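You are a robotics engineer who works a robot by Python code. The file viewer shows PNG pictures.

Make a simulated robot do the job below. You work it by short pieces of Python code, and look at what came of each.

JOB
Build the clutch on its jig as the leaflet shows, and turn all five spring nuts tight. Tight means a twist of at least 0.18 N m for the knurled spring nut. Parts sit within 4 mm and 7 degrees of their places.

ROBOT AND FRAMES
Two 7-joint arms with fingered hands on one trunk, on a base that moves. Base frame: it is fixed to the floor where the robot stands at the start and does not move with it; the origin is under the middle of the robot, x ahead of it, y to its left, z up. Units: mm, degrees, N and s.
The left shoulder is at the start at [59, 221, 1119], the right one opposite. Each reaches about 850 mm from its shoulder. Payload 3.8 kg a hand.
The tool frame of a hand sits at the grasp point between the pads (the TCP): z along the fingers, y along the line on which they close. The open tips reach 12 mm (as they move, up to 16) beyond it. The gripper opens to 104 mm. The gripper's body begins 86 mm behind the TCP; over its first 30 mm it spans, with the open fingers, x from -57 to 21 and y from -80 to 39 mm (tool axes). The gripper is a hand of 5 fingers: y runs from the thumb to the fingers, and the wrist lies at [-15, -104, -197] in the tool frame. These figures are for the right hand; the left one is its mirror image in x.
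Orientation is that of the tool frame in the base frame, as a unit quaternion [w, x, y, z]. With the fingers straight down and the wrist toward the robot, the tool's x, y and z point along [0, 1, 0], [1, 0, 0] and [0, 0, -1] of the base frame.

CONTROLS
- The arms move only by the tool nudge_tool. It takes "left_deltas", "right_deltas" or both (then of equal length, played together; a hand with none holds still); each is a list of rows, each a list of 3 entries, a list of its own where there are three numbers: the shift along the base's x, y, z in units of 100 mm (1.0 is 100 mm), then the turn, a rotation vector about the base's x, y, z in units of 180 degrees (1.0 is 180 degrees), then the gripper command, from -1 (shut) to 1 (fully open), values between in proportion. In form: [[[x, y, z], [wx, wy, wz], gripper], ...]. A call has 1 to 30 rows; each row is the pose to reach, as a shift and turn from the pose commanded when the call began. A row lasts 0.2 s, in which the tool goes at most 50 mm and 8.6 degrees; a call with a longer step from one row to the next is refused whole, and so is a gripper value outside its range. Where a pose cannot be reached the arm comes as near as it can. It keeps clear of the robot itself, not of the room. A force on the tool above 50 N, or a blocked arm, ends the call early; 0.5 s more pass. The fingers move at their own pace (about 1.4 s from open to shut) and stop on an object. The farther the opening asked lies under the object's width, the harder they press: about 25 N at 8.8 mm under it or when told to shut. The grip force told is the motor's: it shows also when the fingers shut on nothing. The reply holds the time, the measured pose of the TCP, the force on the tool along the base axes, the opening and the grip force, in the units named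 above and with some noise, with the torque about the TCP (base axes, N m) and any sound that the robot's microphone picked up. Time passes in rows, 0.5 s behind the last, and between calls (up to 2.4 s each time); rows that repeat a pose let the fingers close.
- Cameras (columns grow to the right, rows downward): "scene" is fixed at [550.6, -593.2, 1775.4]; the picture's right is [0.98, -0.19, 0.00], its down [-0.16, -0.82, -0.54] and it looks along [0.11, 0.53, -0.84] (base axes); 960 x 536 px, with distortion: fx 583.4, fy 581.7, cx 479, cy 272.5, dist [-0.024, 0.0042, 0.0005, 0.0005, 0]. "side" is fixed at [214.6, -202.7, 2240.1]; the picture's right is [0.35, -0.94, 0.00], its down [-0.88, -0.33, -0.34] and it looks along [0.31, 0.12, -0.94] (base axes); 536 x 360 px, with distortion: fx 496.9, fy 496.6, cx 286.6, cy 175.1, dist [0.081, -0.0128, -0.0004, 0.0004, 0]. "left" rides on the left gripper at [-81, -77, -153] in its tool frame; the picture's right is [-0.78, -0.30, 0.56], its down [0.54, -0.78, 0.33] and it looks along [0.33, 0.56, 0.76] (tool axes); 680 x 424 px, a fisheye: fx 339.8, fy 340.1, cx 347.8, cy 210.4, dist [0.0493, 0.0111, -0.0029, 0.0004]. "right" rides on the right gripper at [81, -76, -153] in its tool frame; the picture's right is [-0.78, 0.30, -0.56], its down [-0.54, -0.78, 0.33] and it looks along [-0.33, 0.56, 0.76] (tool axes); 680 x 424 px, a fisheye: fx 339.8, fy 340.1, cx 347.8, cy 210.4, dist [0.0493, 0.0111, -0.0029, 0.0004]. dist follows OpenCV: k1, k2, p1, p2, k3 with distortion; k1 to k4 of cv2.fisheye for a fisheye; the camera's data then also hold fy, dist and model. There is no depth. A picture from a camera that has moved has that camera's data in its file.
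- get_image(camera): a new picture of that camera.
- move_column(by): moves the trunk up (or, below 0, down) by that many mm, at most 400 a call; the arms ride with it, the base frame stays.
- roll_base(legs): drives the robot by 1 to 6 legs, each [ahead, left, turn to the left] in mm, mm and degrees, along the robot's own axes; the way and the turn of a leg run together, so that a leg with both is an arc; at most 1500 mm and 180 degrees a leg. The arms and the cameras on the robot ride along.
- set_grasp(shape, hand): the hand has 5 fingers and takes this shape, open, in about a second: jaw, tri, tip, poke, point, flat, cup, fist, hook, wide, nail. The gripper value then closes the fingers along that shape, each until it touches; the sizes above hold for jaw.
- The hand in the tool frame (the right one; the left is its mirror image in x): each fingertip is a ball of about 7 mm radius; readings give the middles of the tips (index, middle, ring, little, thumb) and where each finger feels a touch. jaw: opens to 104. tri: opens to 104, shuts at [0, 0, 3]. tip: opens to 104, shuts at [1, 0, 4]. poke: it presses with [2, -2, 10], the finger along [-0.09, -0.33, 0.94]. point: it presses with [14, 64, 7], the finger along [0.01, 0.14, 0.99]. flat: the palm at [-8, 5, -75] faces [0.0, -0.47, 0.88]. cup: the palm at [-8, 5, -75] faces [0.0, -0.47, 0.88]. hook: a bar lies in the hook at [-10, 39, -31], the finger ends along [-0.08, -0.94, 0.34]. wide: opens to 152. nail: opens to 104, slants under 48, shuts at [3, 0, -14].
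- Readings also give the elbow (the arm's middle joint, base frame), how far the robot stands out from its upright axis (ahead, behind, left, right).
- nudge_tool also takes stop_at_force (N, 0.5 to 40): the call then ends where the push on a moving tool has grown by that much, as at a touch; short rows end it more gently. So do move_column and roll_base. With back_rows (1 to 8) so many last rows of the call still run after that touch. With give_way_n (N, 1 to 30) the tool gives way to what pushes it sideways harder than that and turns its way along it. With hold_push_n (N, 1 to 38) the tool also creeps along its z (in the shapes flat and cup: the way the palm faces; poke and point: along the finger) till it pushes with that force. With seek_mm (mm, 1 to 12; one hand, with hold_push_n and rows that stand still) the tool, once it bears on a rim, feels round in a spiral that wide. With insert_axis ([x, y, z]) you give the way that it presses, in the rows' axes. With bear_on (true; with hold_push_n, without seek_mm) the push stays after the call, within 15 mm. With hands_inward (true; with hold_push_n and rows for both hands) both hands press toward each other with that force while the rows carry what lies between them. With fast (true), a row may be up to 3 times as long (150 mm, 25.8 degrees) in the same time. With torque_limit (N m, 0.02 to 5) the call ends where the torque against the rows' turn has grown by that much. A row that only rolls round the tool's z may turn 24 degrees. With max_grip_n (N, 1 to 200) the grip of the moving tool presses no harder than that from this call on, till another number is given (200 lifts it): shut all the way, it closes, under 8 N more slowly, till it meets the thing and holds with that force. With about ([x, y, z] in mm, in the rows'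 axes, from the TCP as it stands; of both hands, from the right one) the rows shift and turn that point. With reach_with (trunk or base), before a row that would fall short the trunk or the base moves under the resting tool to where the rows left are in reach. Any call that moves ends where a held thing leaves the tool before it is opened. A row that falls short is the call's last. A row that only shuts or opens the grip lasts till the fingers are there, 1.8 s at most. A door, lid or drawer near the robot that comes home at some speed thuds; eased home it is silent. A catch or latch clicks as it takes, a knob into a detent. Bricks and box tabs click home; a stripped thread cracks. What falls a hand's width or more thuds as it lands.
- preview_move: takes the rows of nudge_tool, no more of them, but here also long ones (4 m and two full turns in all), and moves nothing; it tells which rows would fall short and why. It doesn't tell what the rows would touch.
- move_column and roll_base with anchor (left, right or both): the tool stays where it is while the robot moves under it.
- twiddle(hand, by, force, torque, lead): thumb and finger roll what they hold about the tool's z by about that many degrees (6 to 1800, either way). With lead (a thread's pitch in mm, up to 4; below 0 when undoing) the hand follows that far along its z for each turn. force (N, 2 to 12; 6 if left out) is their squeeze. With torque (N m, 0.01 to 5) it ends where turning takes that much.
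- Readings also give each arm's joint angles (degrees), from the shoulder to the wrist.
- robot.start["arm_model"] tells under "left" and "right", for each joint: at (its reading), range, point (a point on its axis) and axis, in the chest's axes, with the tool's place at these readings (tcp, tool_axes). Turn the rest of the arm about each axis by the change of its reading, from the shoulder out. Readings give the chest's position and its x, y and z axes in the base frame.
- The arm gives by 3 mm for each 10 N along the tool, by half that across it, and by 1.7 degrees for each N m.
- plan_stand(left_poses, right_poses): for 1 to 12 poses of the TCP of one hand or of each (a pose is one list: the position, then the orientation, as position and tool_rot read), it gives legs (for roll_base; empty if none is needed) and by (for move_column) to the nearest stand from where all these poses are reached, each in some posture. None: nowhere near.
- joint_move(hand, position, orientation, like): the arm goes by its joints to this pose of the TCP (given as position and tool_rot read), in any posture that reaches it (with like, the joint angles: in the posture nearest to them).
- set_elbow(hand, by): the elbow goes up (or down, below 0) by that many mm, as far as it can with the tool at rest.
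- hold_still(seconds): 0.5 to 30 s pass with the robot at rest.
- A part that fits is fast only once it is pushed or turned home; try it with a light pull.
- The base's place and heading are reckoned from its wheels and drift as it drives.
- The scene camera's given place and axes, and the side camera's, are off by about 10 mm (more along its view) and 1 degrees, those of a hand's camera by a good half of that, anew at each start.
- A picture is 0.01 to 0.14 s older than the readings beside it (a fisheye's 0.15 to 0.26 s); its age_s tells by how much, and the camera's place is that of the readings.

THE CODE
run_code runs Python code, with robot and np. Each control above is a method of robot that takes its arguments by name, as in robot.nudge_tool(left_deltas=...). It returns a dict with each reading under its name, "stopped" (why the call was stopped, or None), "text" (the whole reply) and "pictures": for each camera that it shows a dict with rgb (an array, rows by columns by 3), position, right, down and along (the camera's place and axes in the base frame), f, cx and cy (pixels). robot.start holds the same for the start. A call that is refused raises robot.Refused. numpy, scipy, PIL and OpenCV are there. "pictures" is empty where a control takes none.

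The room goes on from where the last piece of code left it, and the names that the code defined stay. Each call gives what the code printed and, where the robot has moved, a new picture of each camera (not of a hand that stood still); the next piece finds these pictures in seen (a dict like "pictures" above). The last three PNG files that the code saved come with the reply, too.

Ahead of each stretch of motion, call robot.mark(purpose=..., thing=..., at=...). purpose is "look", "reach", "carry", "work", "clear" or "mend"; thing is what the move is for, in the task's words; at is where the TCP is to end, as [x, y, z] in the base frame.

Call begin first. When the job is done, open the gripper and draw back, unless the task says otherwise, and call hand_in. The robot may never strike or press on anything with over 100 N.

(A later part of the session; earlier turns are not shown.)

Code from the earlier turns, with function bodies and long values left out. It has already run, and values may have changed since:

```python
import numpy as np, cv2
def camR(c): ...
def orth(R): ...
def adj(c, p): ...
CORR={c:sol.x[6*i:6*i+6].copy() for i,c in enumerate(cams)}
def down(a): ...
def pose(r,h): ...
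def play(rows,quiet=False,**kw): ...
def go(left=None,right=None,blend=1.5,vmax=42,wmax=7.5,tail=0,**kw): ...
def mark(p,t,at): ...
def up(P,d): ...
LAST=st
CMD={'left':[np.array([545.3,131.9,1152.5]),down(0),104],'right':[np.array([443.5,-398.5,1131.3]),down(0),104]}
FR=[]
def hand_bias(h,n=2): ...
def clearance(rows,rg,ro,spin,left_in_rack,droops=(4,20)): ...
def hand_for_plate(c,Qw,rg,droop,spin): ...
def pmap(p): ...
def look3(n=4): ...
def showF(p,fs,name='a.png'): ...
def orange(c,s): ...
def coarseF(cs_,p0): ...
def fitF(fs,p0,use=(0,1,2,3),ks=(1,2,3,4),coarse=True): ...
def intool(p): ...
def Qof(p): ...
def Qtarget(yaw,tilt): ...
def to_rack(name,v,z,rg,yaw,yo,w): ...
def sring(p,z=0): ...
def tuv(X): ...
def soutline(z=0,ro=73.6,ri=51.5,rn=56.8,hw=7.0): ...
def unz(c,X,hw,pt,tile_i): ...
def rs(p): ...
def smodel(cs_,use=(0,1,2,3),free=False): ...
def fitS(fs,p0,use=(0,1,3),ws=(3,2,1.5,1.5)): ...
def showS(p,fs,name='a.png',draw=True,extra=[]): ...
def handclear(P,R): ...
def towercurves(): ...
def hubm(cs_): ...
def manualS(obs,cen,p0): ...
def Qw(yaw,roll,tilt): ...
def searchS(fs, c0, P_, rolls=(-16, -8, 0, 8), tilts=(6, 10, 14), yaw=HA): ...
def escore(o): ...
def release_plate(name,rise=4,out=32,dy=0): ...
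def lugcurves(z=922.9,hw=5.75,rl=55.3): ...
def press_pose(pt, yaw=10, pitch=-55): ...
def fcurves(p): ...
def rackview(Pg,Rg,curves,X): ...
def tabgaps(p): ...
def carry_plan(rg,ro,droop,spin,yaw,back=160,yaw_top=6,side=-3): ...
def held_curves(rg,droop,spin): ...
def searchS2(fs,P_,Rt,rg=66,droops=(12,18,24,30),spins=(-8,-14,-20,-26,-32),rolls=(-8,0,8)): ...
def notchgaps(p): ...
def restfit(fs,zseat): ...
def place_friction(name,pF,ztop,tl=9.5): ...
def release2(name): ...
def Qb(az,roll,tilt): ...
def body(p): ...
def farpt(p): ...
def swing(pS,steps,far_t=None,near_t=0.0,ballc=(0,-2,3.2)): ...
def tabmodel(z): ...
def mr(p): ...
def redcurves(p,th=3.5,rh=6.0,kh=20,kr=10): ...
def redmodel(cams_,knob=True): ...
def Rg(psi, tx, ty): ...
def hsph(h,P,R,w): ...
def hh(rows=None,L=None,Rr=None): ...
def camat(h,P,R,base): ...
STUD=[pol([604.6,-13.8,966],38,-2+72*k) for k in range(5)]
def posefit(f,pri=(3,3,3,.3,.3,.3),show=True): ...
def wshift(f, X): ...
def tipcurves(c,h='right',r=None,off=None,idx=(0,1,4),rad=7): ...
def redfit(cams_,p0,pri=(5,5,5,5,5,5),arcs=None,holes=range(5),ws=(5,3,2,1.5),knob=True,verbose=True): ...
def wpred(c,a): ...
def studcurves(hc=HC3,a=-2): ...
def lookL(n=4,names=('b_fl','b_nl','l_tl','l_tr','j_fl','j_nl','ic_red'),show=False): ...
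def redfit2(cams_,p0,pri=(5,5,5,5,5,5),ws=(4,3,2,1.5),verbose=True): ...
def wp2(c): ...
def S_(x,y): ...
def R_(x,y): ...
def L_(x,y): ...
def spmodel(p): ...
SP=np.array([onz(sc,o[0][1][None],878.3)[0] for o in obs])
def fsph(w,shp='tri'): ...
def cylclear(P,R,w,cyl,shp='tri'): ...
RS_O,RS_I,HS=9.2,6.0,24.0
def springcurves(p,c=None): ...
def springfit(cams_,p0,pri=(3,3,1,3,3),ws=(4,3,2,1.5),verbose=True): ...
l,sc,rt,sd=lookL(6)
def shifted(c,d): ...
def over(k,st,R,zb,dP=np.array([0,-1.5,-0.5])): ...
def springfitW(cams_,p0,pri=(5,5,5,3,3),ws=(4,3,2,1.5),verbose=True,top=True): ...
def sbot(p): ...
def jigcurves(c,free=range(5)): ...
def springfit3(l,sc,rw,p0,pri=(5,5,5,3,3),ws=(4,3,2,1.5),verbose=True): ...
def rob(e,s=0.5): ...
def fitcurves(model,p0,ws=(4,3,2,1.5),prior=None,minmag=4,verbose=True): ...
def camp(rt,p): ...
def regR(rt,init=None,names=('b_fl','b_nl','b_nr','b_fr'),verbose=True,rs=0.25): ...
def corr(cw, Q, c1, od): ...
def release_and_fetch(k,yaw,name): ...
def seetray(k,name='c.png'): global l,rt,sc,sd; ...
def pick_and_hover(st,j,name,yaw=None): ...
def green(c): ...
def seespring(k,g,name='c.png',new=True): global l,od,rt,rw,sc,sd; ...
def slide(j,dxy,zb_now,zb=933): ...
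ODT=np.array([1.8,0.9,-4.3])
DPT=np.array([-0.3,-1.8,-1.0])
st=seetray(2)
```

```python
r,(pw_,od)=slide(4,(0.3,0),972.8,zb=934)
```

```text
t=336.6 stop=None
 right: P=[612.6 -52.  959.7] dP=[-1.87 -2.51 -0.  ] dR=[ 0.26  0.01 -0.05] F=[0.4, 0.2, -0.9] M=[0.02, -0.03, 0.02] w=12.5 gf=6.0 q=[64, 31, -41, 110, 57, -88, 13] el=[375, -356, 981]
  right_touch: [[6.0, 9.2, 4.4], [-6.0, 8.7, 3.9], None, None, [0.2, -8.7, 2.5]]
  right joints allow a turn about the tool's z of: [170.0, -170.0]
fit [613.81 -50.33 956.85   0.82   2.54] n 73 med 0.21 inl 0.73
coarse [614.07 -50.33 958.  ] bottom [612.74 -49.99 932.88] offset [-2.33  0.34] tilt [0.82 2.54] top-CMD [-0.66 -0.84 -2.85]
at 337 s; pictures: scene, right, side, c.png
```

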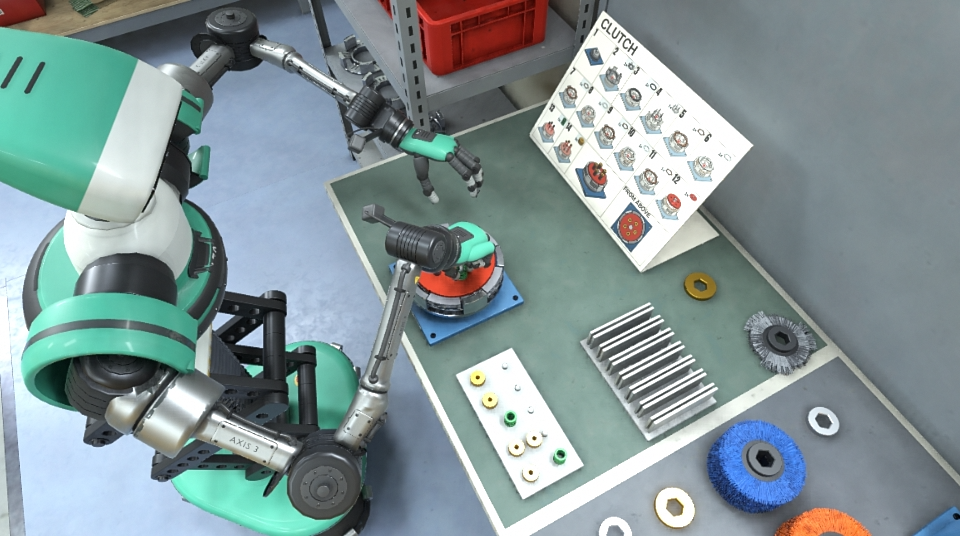

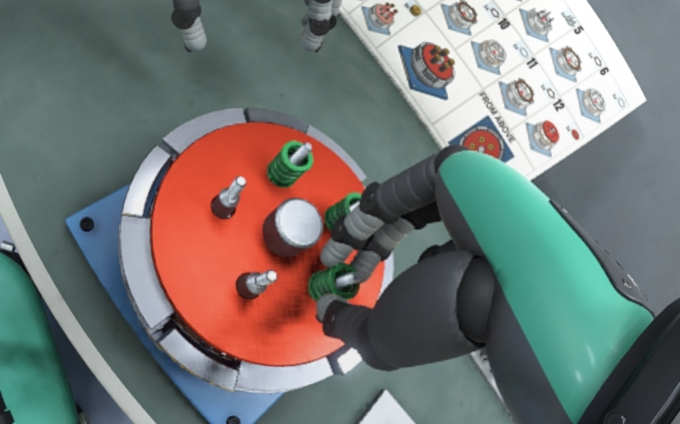

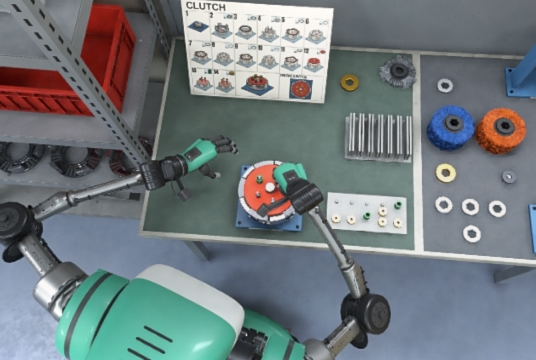

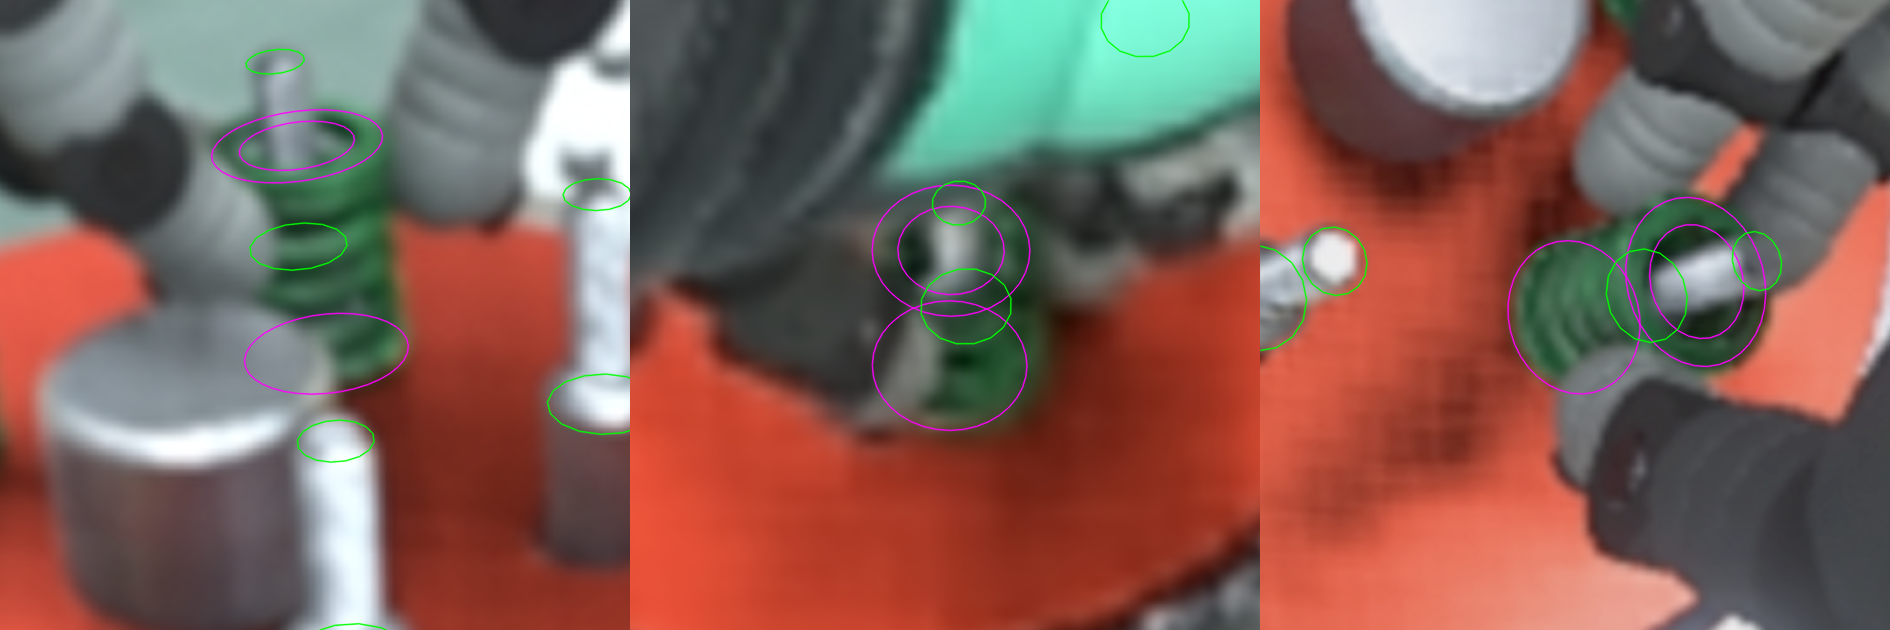

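```python
r=release_and_fetch(3,36,'fourth spring')
st=seetray(3)
```

```text
t=341.6 stop=None
 right: P=[ 643.3 -294.2  901.1] dP=[-1.89 -1.25 -0.5 ] dR=[ 0.1  -0.05  0.1 ] F=[0.3, -0.2, 0.1] M=[0.02, 0.01, 0.0] w=26.8 gf=0.1 q=[44, 57, -20, 101, 74, -75, -14] el=[269, -460, 992]
  left_mean force: [-0.11, -0.25, 0.11]
  right_mean force: [-0.07, 0.02, 0.15]
  right joints allow a turn about the tool's z of: [180.0, -150.0]
fit [ 645.04 -293.51  882.62    0.     -0.  ] n 66 med 0.22 inl 0.88
spring top in tool [-0.48  1.78 18.49] world-reading [ 2.47  0.25 -4.32]
at 342 s; pictures: scene, right, side, c.png
```

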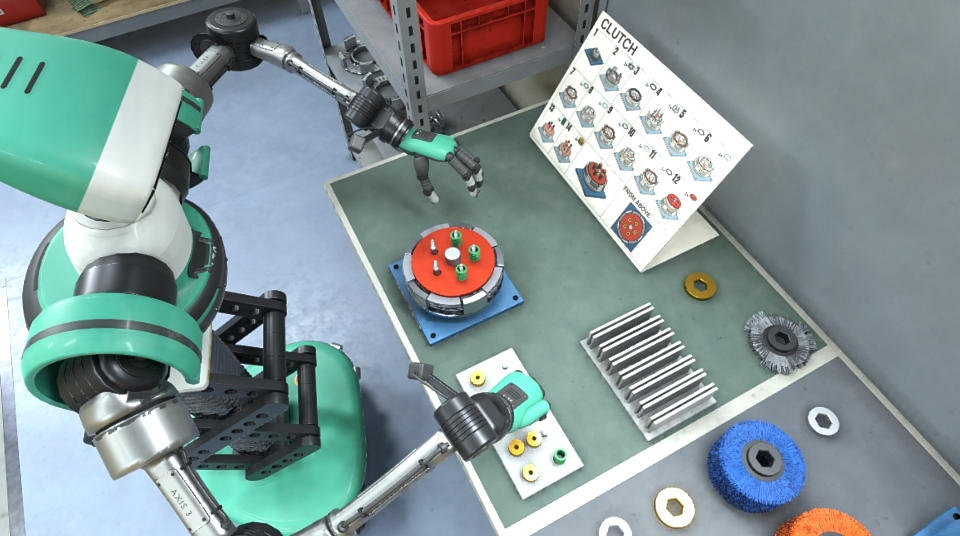

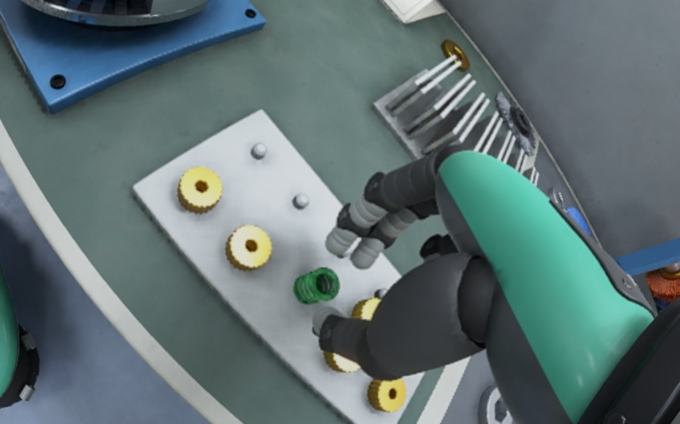

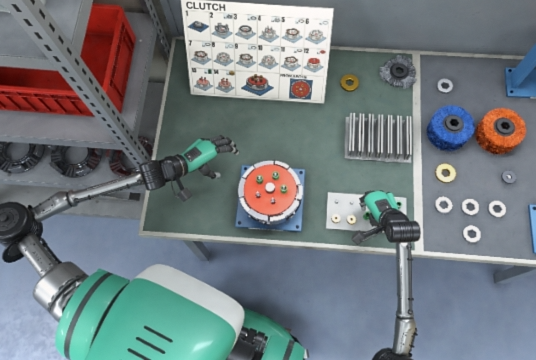

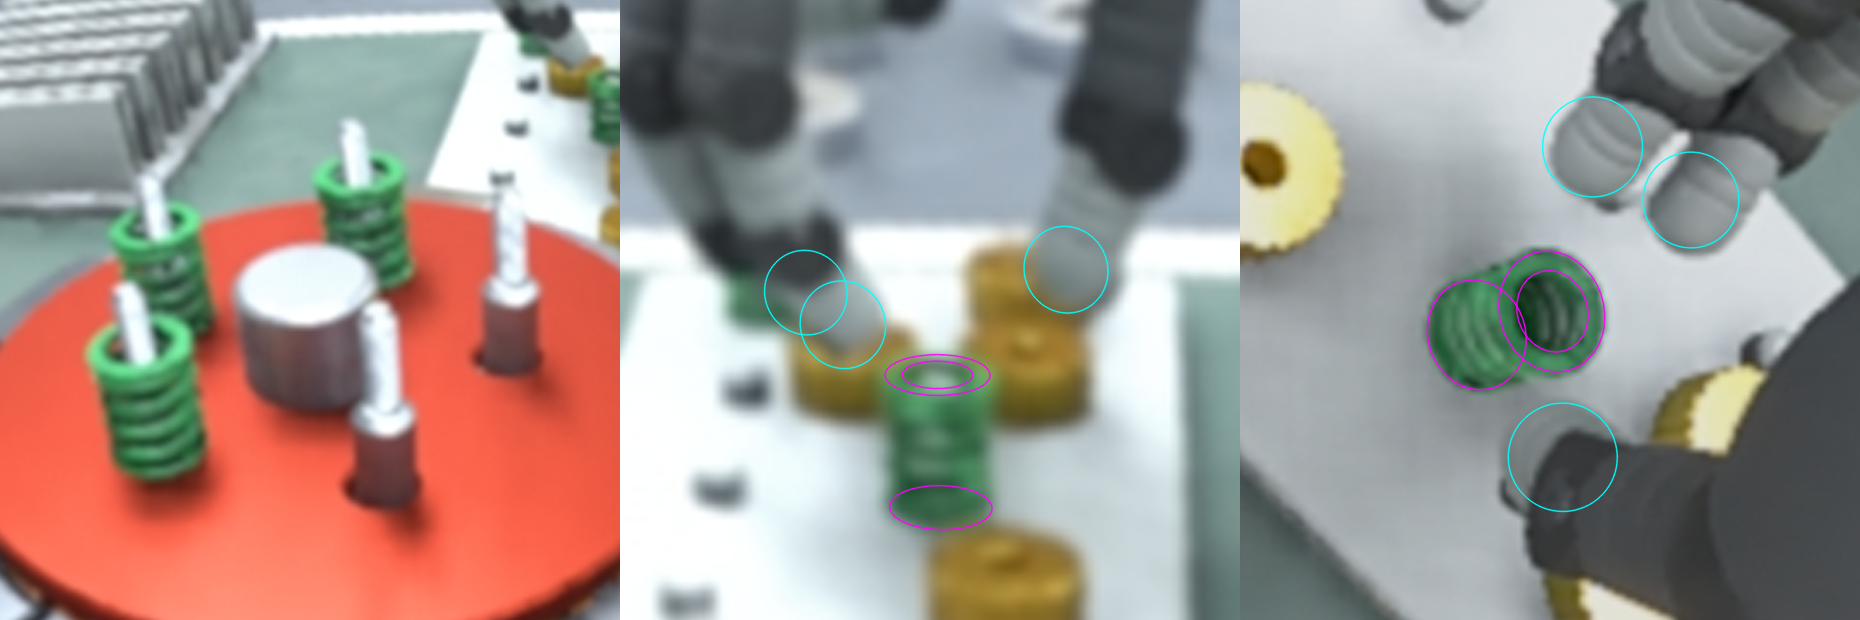

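```python
o=pick_and_hover(st+[0,0,1.0],3,'fourth spring')
```

```text
t=344.6 stop=None
 right: P=[ 645.  -294.4  881.9] dP=[-1.27 -1.64  0.79] dR=[ 0.1  -0.05  0.1 ] F=[-0.2, 0.0, -0.4] M=[0.01, 0.01, -0.01] w=13.1 gf=4.1 q=[42, 56, -21, 100, 73, -73, -14] el=[266, -455, 986]
  left_mean force: [-0.22, 0.15, -0.1]
  right_mean force: [-0.07, 0.05, 0.25]
  right_touch: [[5.2, 8.6, 3.5], [-6.5, 9.2, 4.6], None, None, [-0.3, -9.5, 2.4]]
  right joints allow a turn about the tool's z of: [180.0, -150.0]
t=347.4 stop=None
 right: P=[571.6 -33.9 995. ] dP=[-0.6   0.24 -3.5 ] dR=[ 0.1  -0.05  0.1 ] F=[0.1, -0.4, -1.1] M=[-0.02, -0.01, -0.02] w=13.4 gf=6.0 q=[68, 29, -42, 118, 55, -96, 28] el=[386, -344, 994]
  left_mean force: [0.05, -0.3, -0.18]
  right_mean force: [-0.46, -0.34, -0.62]
  right_touch: [[5.0, 9.5, 3.8], [-7.1, 9.8, 4.7], None, None, [0.2, -7.6, 2.9]]
  right joints allow a turn about the tool's z of: [170.0, -190.0]
fit [574.21 -33.47 991.59   1.15   4.5 ] n 90 med 0.25 inl 0.77
coarse [573.1  -33.05 993.  ] bottom [572.33 -32.99 967.67] offset [-0.77  2.06] tilt [1.15 4.5 ] top-CMD [ 2.01  0.67 -6.91]
at 347 s; pictures: scene, right, side, c.png
```

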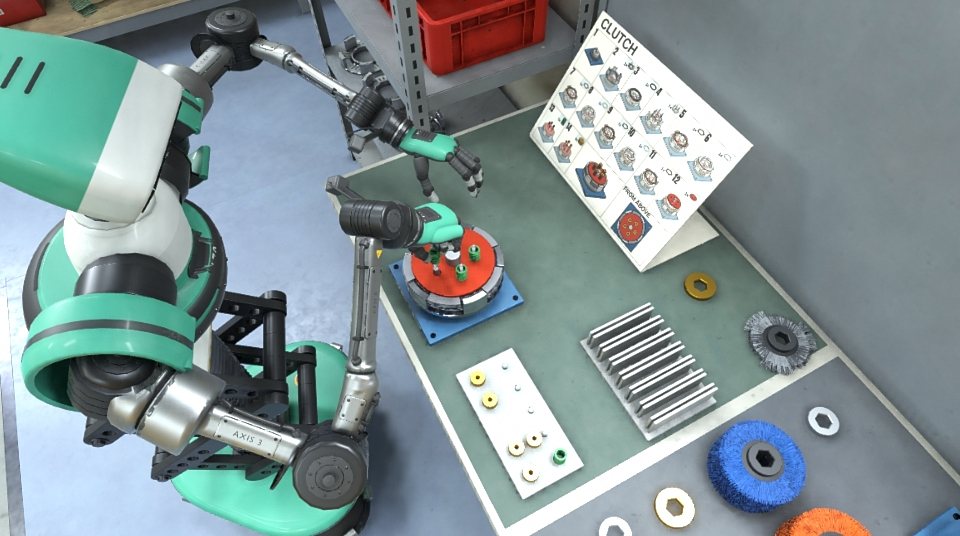

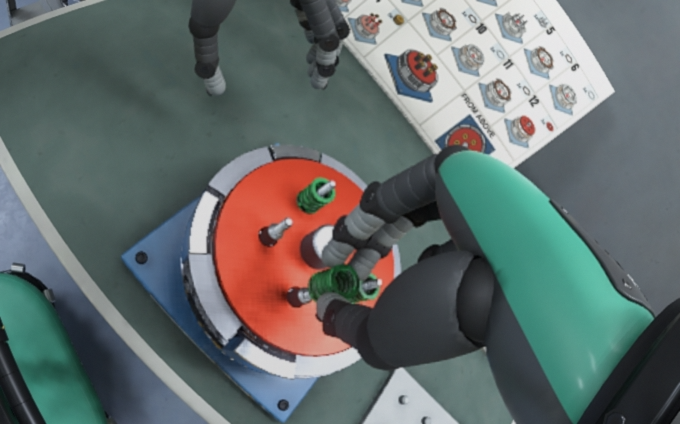

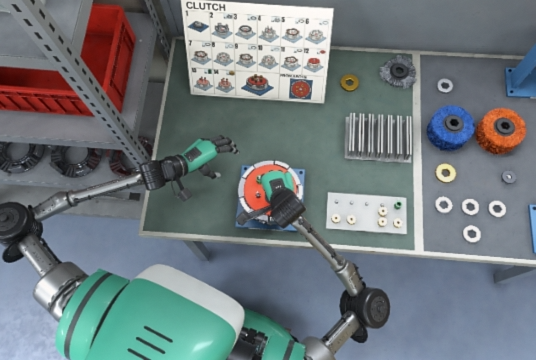

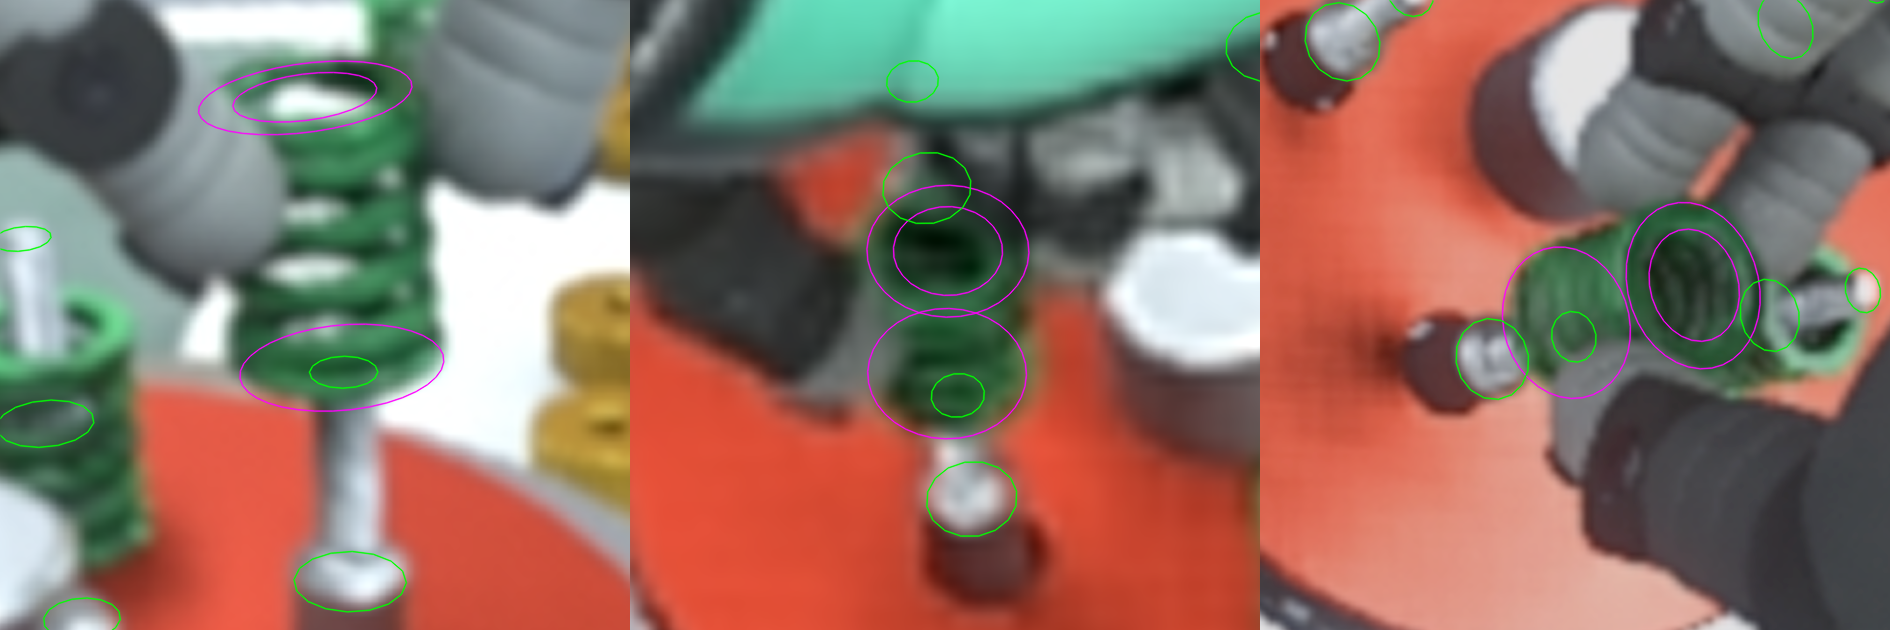

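```python
r,(pw_,od)=slide(3,(0.3,-1.6),968.3,zb=933.5)
```

```text
t=349.6 stop=None
 right: P=[571.4 -35.5 964.4] dP=[-1.1   0.24  0.7 ] dR=[ 0.15 -0.21  0.1 ] F=[-0.3, 1.0, 0.5] M=[0.03, -0.01, 0.0] w=13.4 gf=6.2 q=[64, 32, -43, 120, 52, -93, 27] el=[373, -354, 980]
  right_touch: [[4.9, 8.9, 4.6], [-6.1, 9.9, 4.2], None, None, [0.6, -8.4, 3.3]]
  right joints allow a turn about the tool's z of: [160.0, -190.0]
fit [573.56 -35.38 962.     2.05   4.02] n 95 med 0.25 inl 0.67
coarse [573.1  -35.05 963.5 ] bottom [571.88 -34.53 938.07] offset [-1.22  0.52] tilt [2.05 4.02] top-CMD [ 1.06  0.35 -1.7 ]
at 350 s; pictures: scene, right, side, c.png
```

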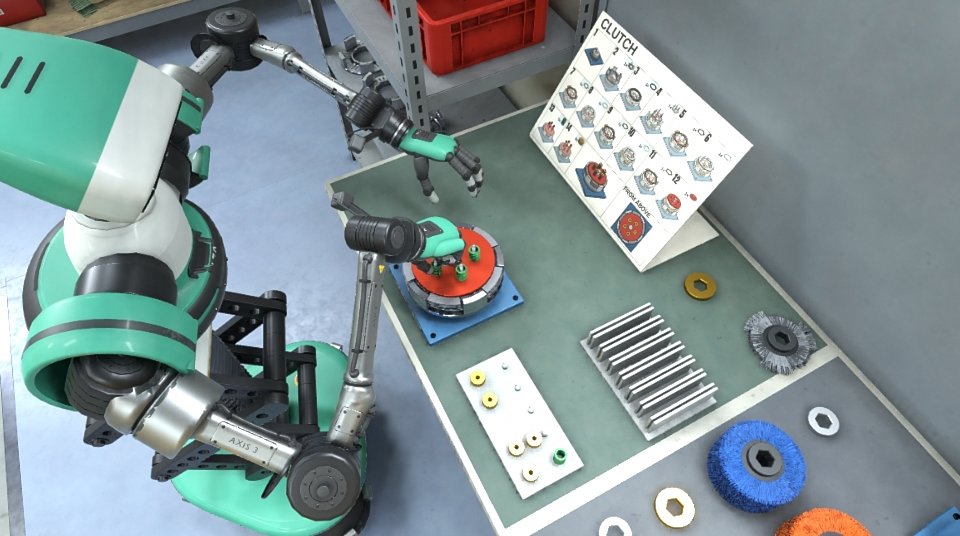

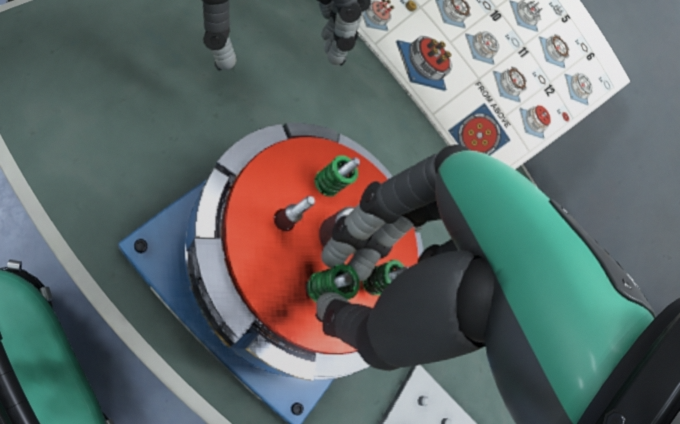

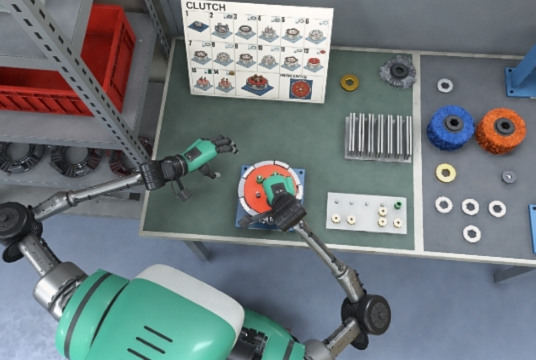

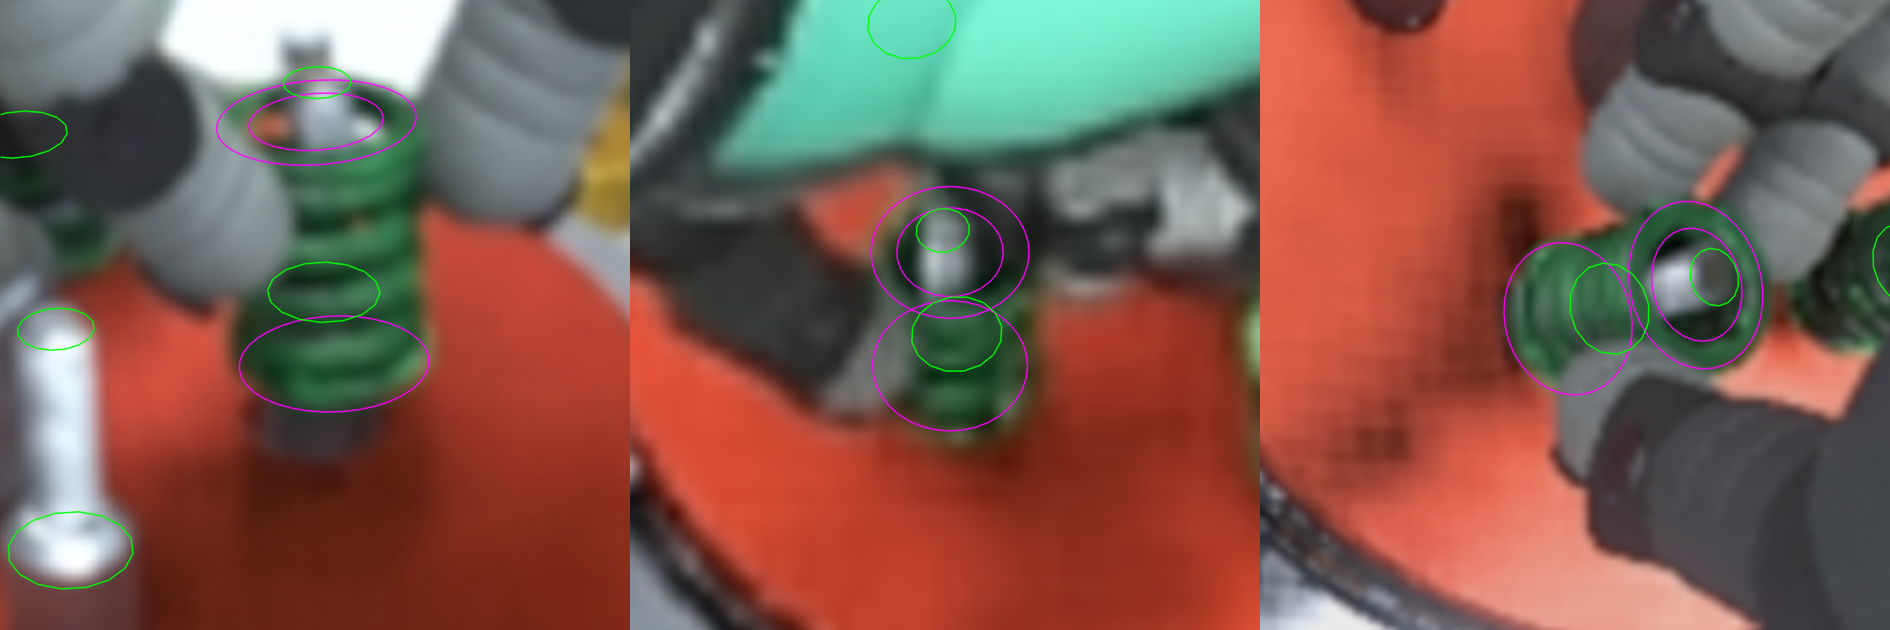

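```python
def release_and_fetch(k,yaw,name,dz=0):
    P0,R0,g0=CMD['right']; pre_=[(up(P0,-dz*.7),R0,g0)] if dz else []; P0=up(P0,-dz)
    mark('clear','spring',up(P0,32))
    r=play({'right':pre_+[(P0,R0,19),(P0,R0,23),(up(P0,3),R0,24),(up(P0,14),R0,25),(up(P0,32),R0,26)]},quiet=True)
    if r['stopped'] or k is None: return r
    R1=down(yaw); P1=SP[k]-ODT-DPT-R1[:,1]
    mark('reach',name,P1)
    return go(right=[([0.7*P0[0]+0.3*P1[0],-100,992],None,28),(up(P1,55)+[0,10,0],R1,29),(up(P1,18),R1,29,22)],tail=2)
DPT=np.array([-1.2,-1.5,-1.0])
r=release_and_fetch(4,40,'fifth spring',dz=4)
st=seetray(4)
```

```text
t=354.8 stop=None
 right: P=[ 705.1 -369.2  901.8] dP=[-2.61 -2.03  0.2 ] dR=[ 0.1  -0.05 -0.16] F=[-0.5, 0.3, 0.5] M=[0.01, 0.0, 0.0] w=27.9 gf=0.0 q=[59, 49, -23, 73, 76, -80, -36] el=[320, -433, 1004]
  left_mean force: [0.49, 0.41, 0.02]
  right_mean force: [-0.1, 0.2, -0.46]
  right joints allow a turn about the tool's z of: [120.0, -50.0]
fit [ 707.33 -365.21  882.63   -0.      0.01] n 66 med 0.37 inl 0.7
spring top in tool [ 1.62  4.23 19.18] world-reading [ 1.75 -1.92 -4.33]
at 355 s; pictures: scene, right, side, c.png
```

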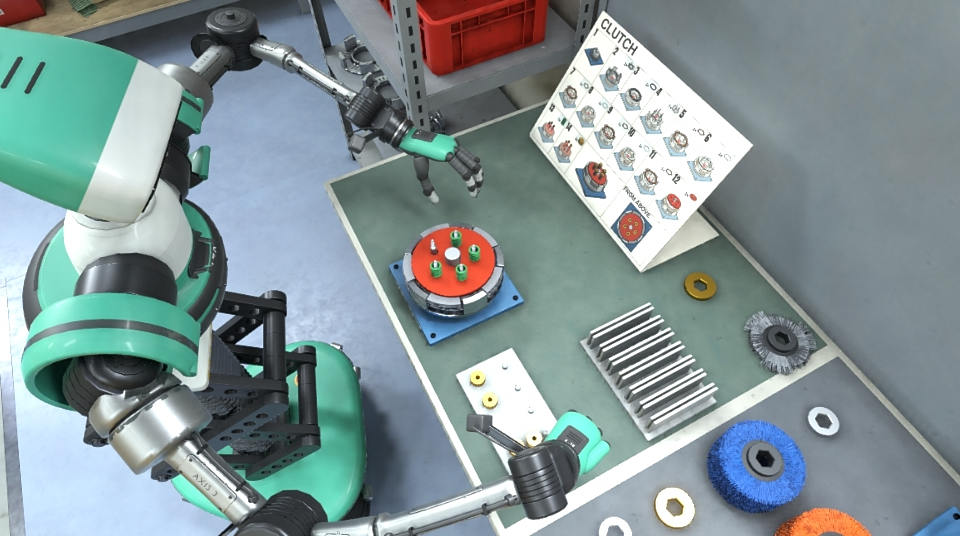

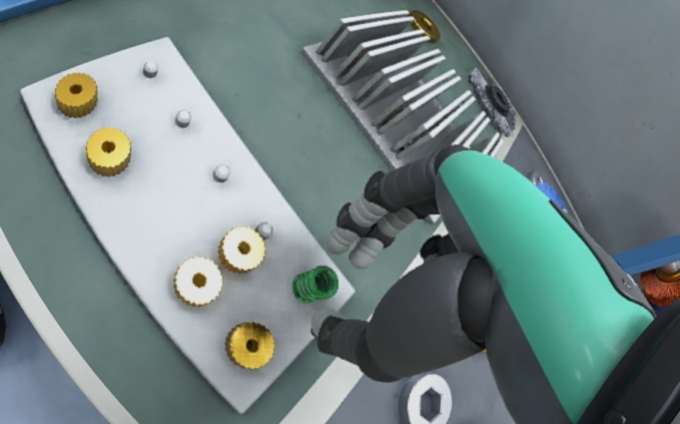

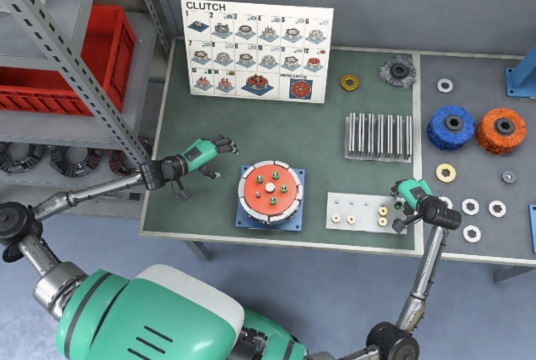

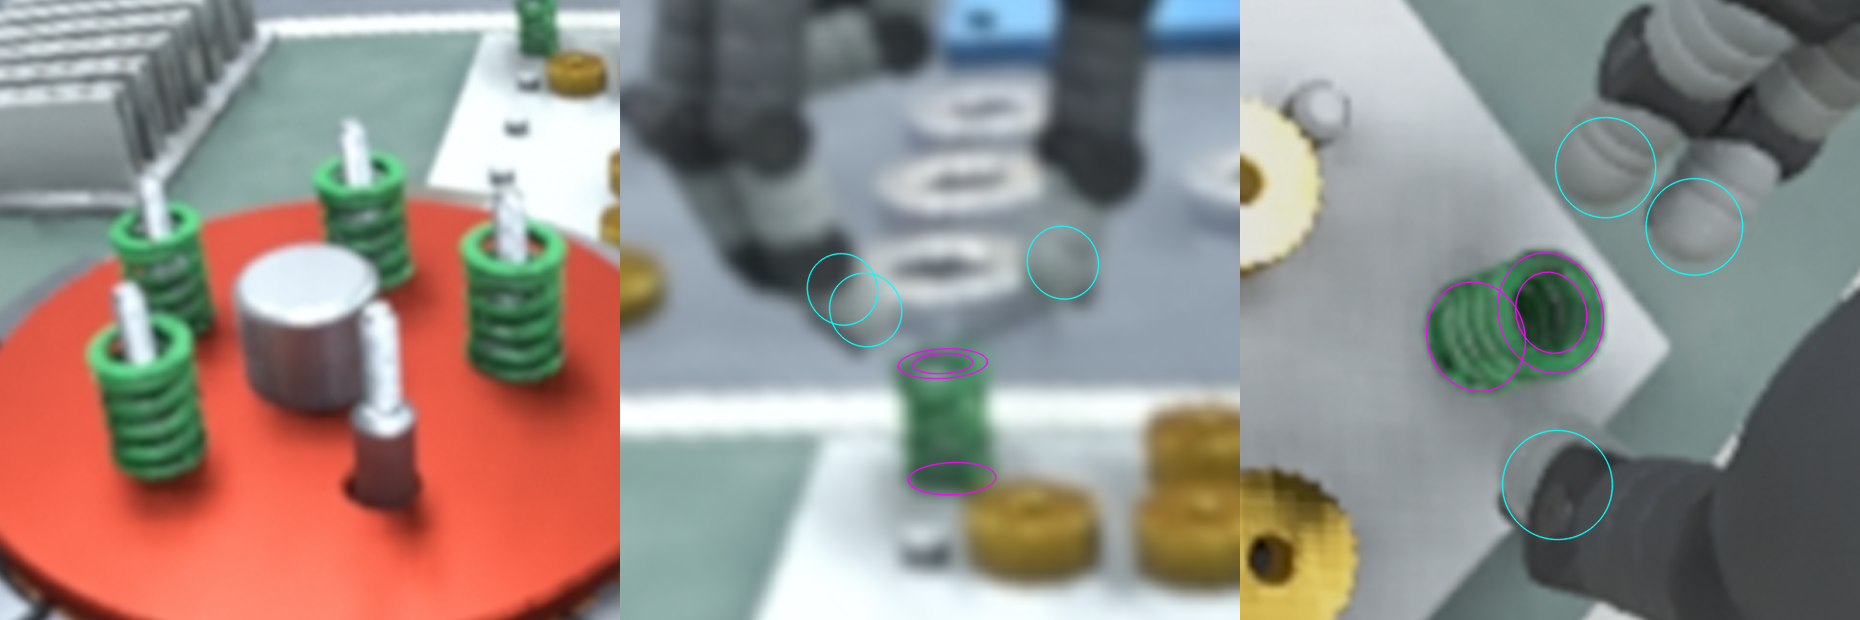

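```python
HE=[]
for f in FR:
    if f['name']=='right' and 'reading' in f:
        P,R=f['reading']; HE.append(np.r_[R.T@(f['position']-P),(R.T@camR(f)).ravel()])
HE=np.array(HE); m=np.median(HE,0); print(len(HE),m[:3],HE[:,:3].std(0))
HEp=m[:3]; HER=orth(m[3:].reshape(3,3))
print(HER)
def intool(c):
    # TCP pose implied by a (calibrated) right camera
    raw=dict(position=HEp,right=HER[:,0],down=HER[:,1],along=HER[:,2]); k=adj(raw,CORR['right'])
    R=camR(c)@camR(k).T; return c['position']-R@k['position'],R
P,R=intool(rt); print(P,pose(LAST,'right')[0])
ps=springfit([rt],np.r_[SP[4]-ODT,0,0],pri=(4,4,.15,.1,.1)); st=R.T@(ps[:3]-P); print(st)
```

```text
12 [  81.04  -75.7  -153.38] [0.78 0.95 0.77]
[[-0.78 -0.53 -0.33]
 [ 0.3  -0.78  0.56]
 [-0.56  0.33  0.76]]
[ 704.72 -367.75  902.39] [ 705.1 -369.2  901.8]
fit [ 707.33 -365.21  882.63   -0.      0.01] n 66 med 0.37 inl 0.7
[ 0.29  3.56 19.77]
at 355 s; pictures: none, as the robot has not moved
```

```python
WC=np.array([0.8,-0.3,-5.5])
o=pick_and_hover(st+[0,0,0.7],2,'fifth spring',yaw=46)
```

```text
t=357.8 stop=None
 right: P=[ 709.5 -366.1  879.4] dP=[-0.14 -0.92 -0.73] dR=[ 0.1  -0.05 -0.16] F=[0.0, 0.3, -0.5] M=[0.02, -0.05, 0.01] w=15.4 gf=4.4 q=[57, 49, -25, 72, 76, -77, -37] el=[318, -431, 999]
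  left_mean force: [-0.02, 0.02, 0.0]
  right_mean force: [-0.39, -0.16, 0.28]
  right_touch: [[5.5, 8.4, 4.1], [-5.5, 8.7, 4.5], None, None, [0.1, -8.9, 3.0]]
  right joints allow a turn about the tool's z of: [170.0, -40.0]
t=361.3 stop=None
 right: P=[ 572.1    9.7 1000.5] dP=[-1.05 -0.18  1.  ] dR=[ 0.17 -0.19 -0.05] F=[-0.1, 0.7, -0.4] M=[0.02, 0.01, 0.01] w=14.7 gf=4.2 q=[71, 23, -45, 113, 58, -94, 20] el=[404, -317, 1000]
  left_mean force: [-0.2, 0.22, -0.04]
  right_mean force: [0.26, 0.06, -0.19]
  right_touch: [[5.2, 7.6, 4.1], [-5.7, 9.0, 2.5], None, None, [-0.2, -8.1, 2.3]]
  right joints allow a turn about the tool's z of: [170.0, -170.0]
fit [572.18  10.62 998.64  -0.8    1.19] n 93 med 0.25 inl 0.72
coarse [ 571.66   10.6  1000.  ] bottom [571.68  10.28 974.65] offset [-2.97  0.69] tilt [-0.8   1.19] top-CMD [-0.97  0.74 -0.86]
at 361 s; pictures: scene, right, side, c.png
```

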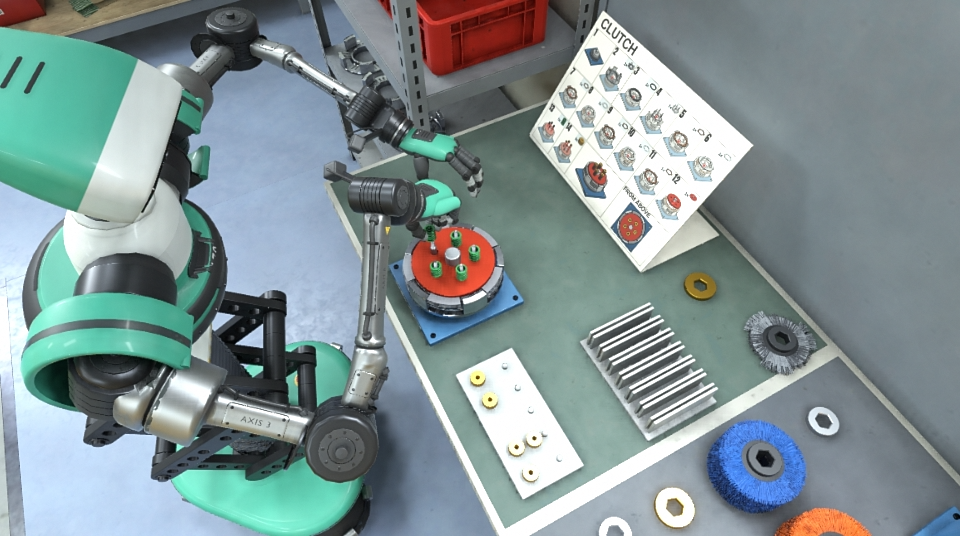

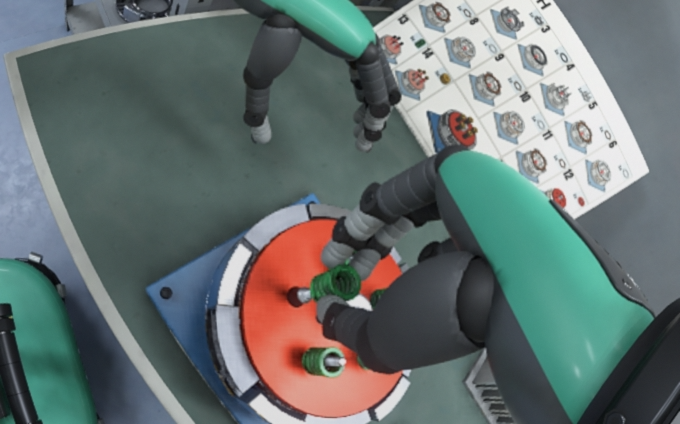

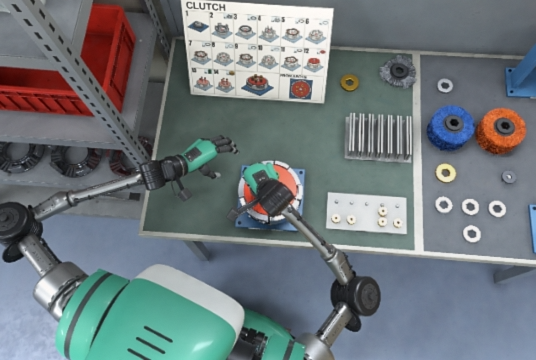

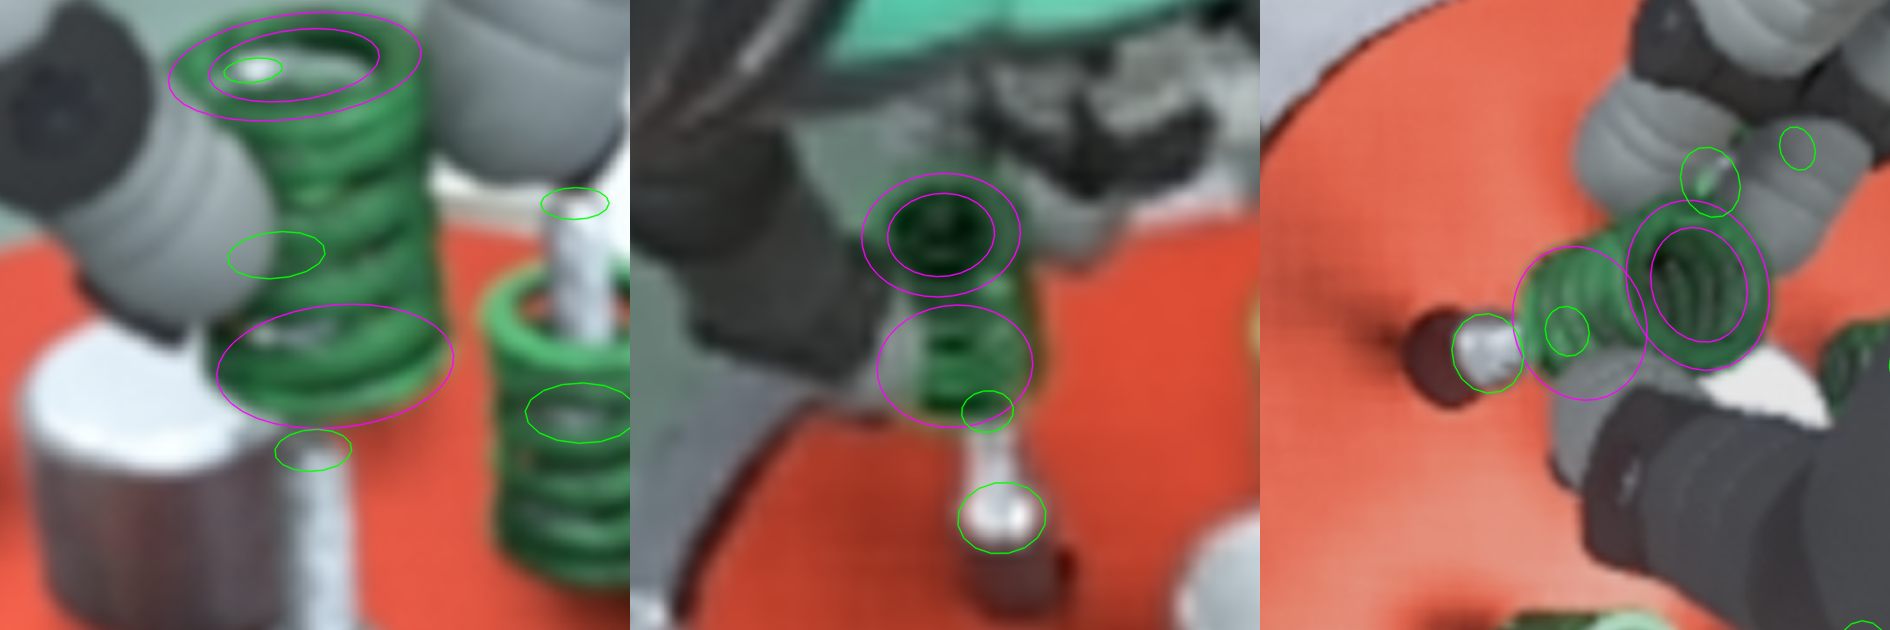

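```python
r,(pw_,od)=slide(2,(1.9,0.3),974.8,zb=933.5)
```

```text
t=363.9 stop=None
 right: P=[574.2   7.8 957.5] dP=[-0.85 -2.38 -0.7 ] dR=[ 0.17 -0.19 -0.05] F=[-0.7, 0.1, 0.4] M=[0.04, -0.03, 0.04] w=14.3 gf=4.5 q=[66, 26, -47, 114, 55, -89, 19] el=[391, -327, 985]
  right_touch: [[4.9, 7.9, 3.4], [-6.4, 9.5, 4.4], None, None, [-0.1, -10.0, 3.0]]
  right joints allow a turn about the tool's z of: [170.0, -180.0]
fit [575.1   10.7  957.23   0.93   4.01] n 88 med 0.25 inl 0.65
coarse [574.66  10.6  958.5 ] bottom [573.42  11.09 933.3 ] offset [-1.24  1.49] tilt [0.93 4.01] top-CMD [ 0.05  0.51 -0.97]
at 364 s; pictures: scene, right, side, c.png
```

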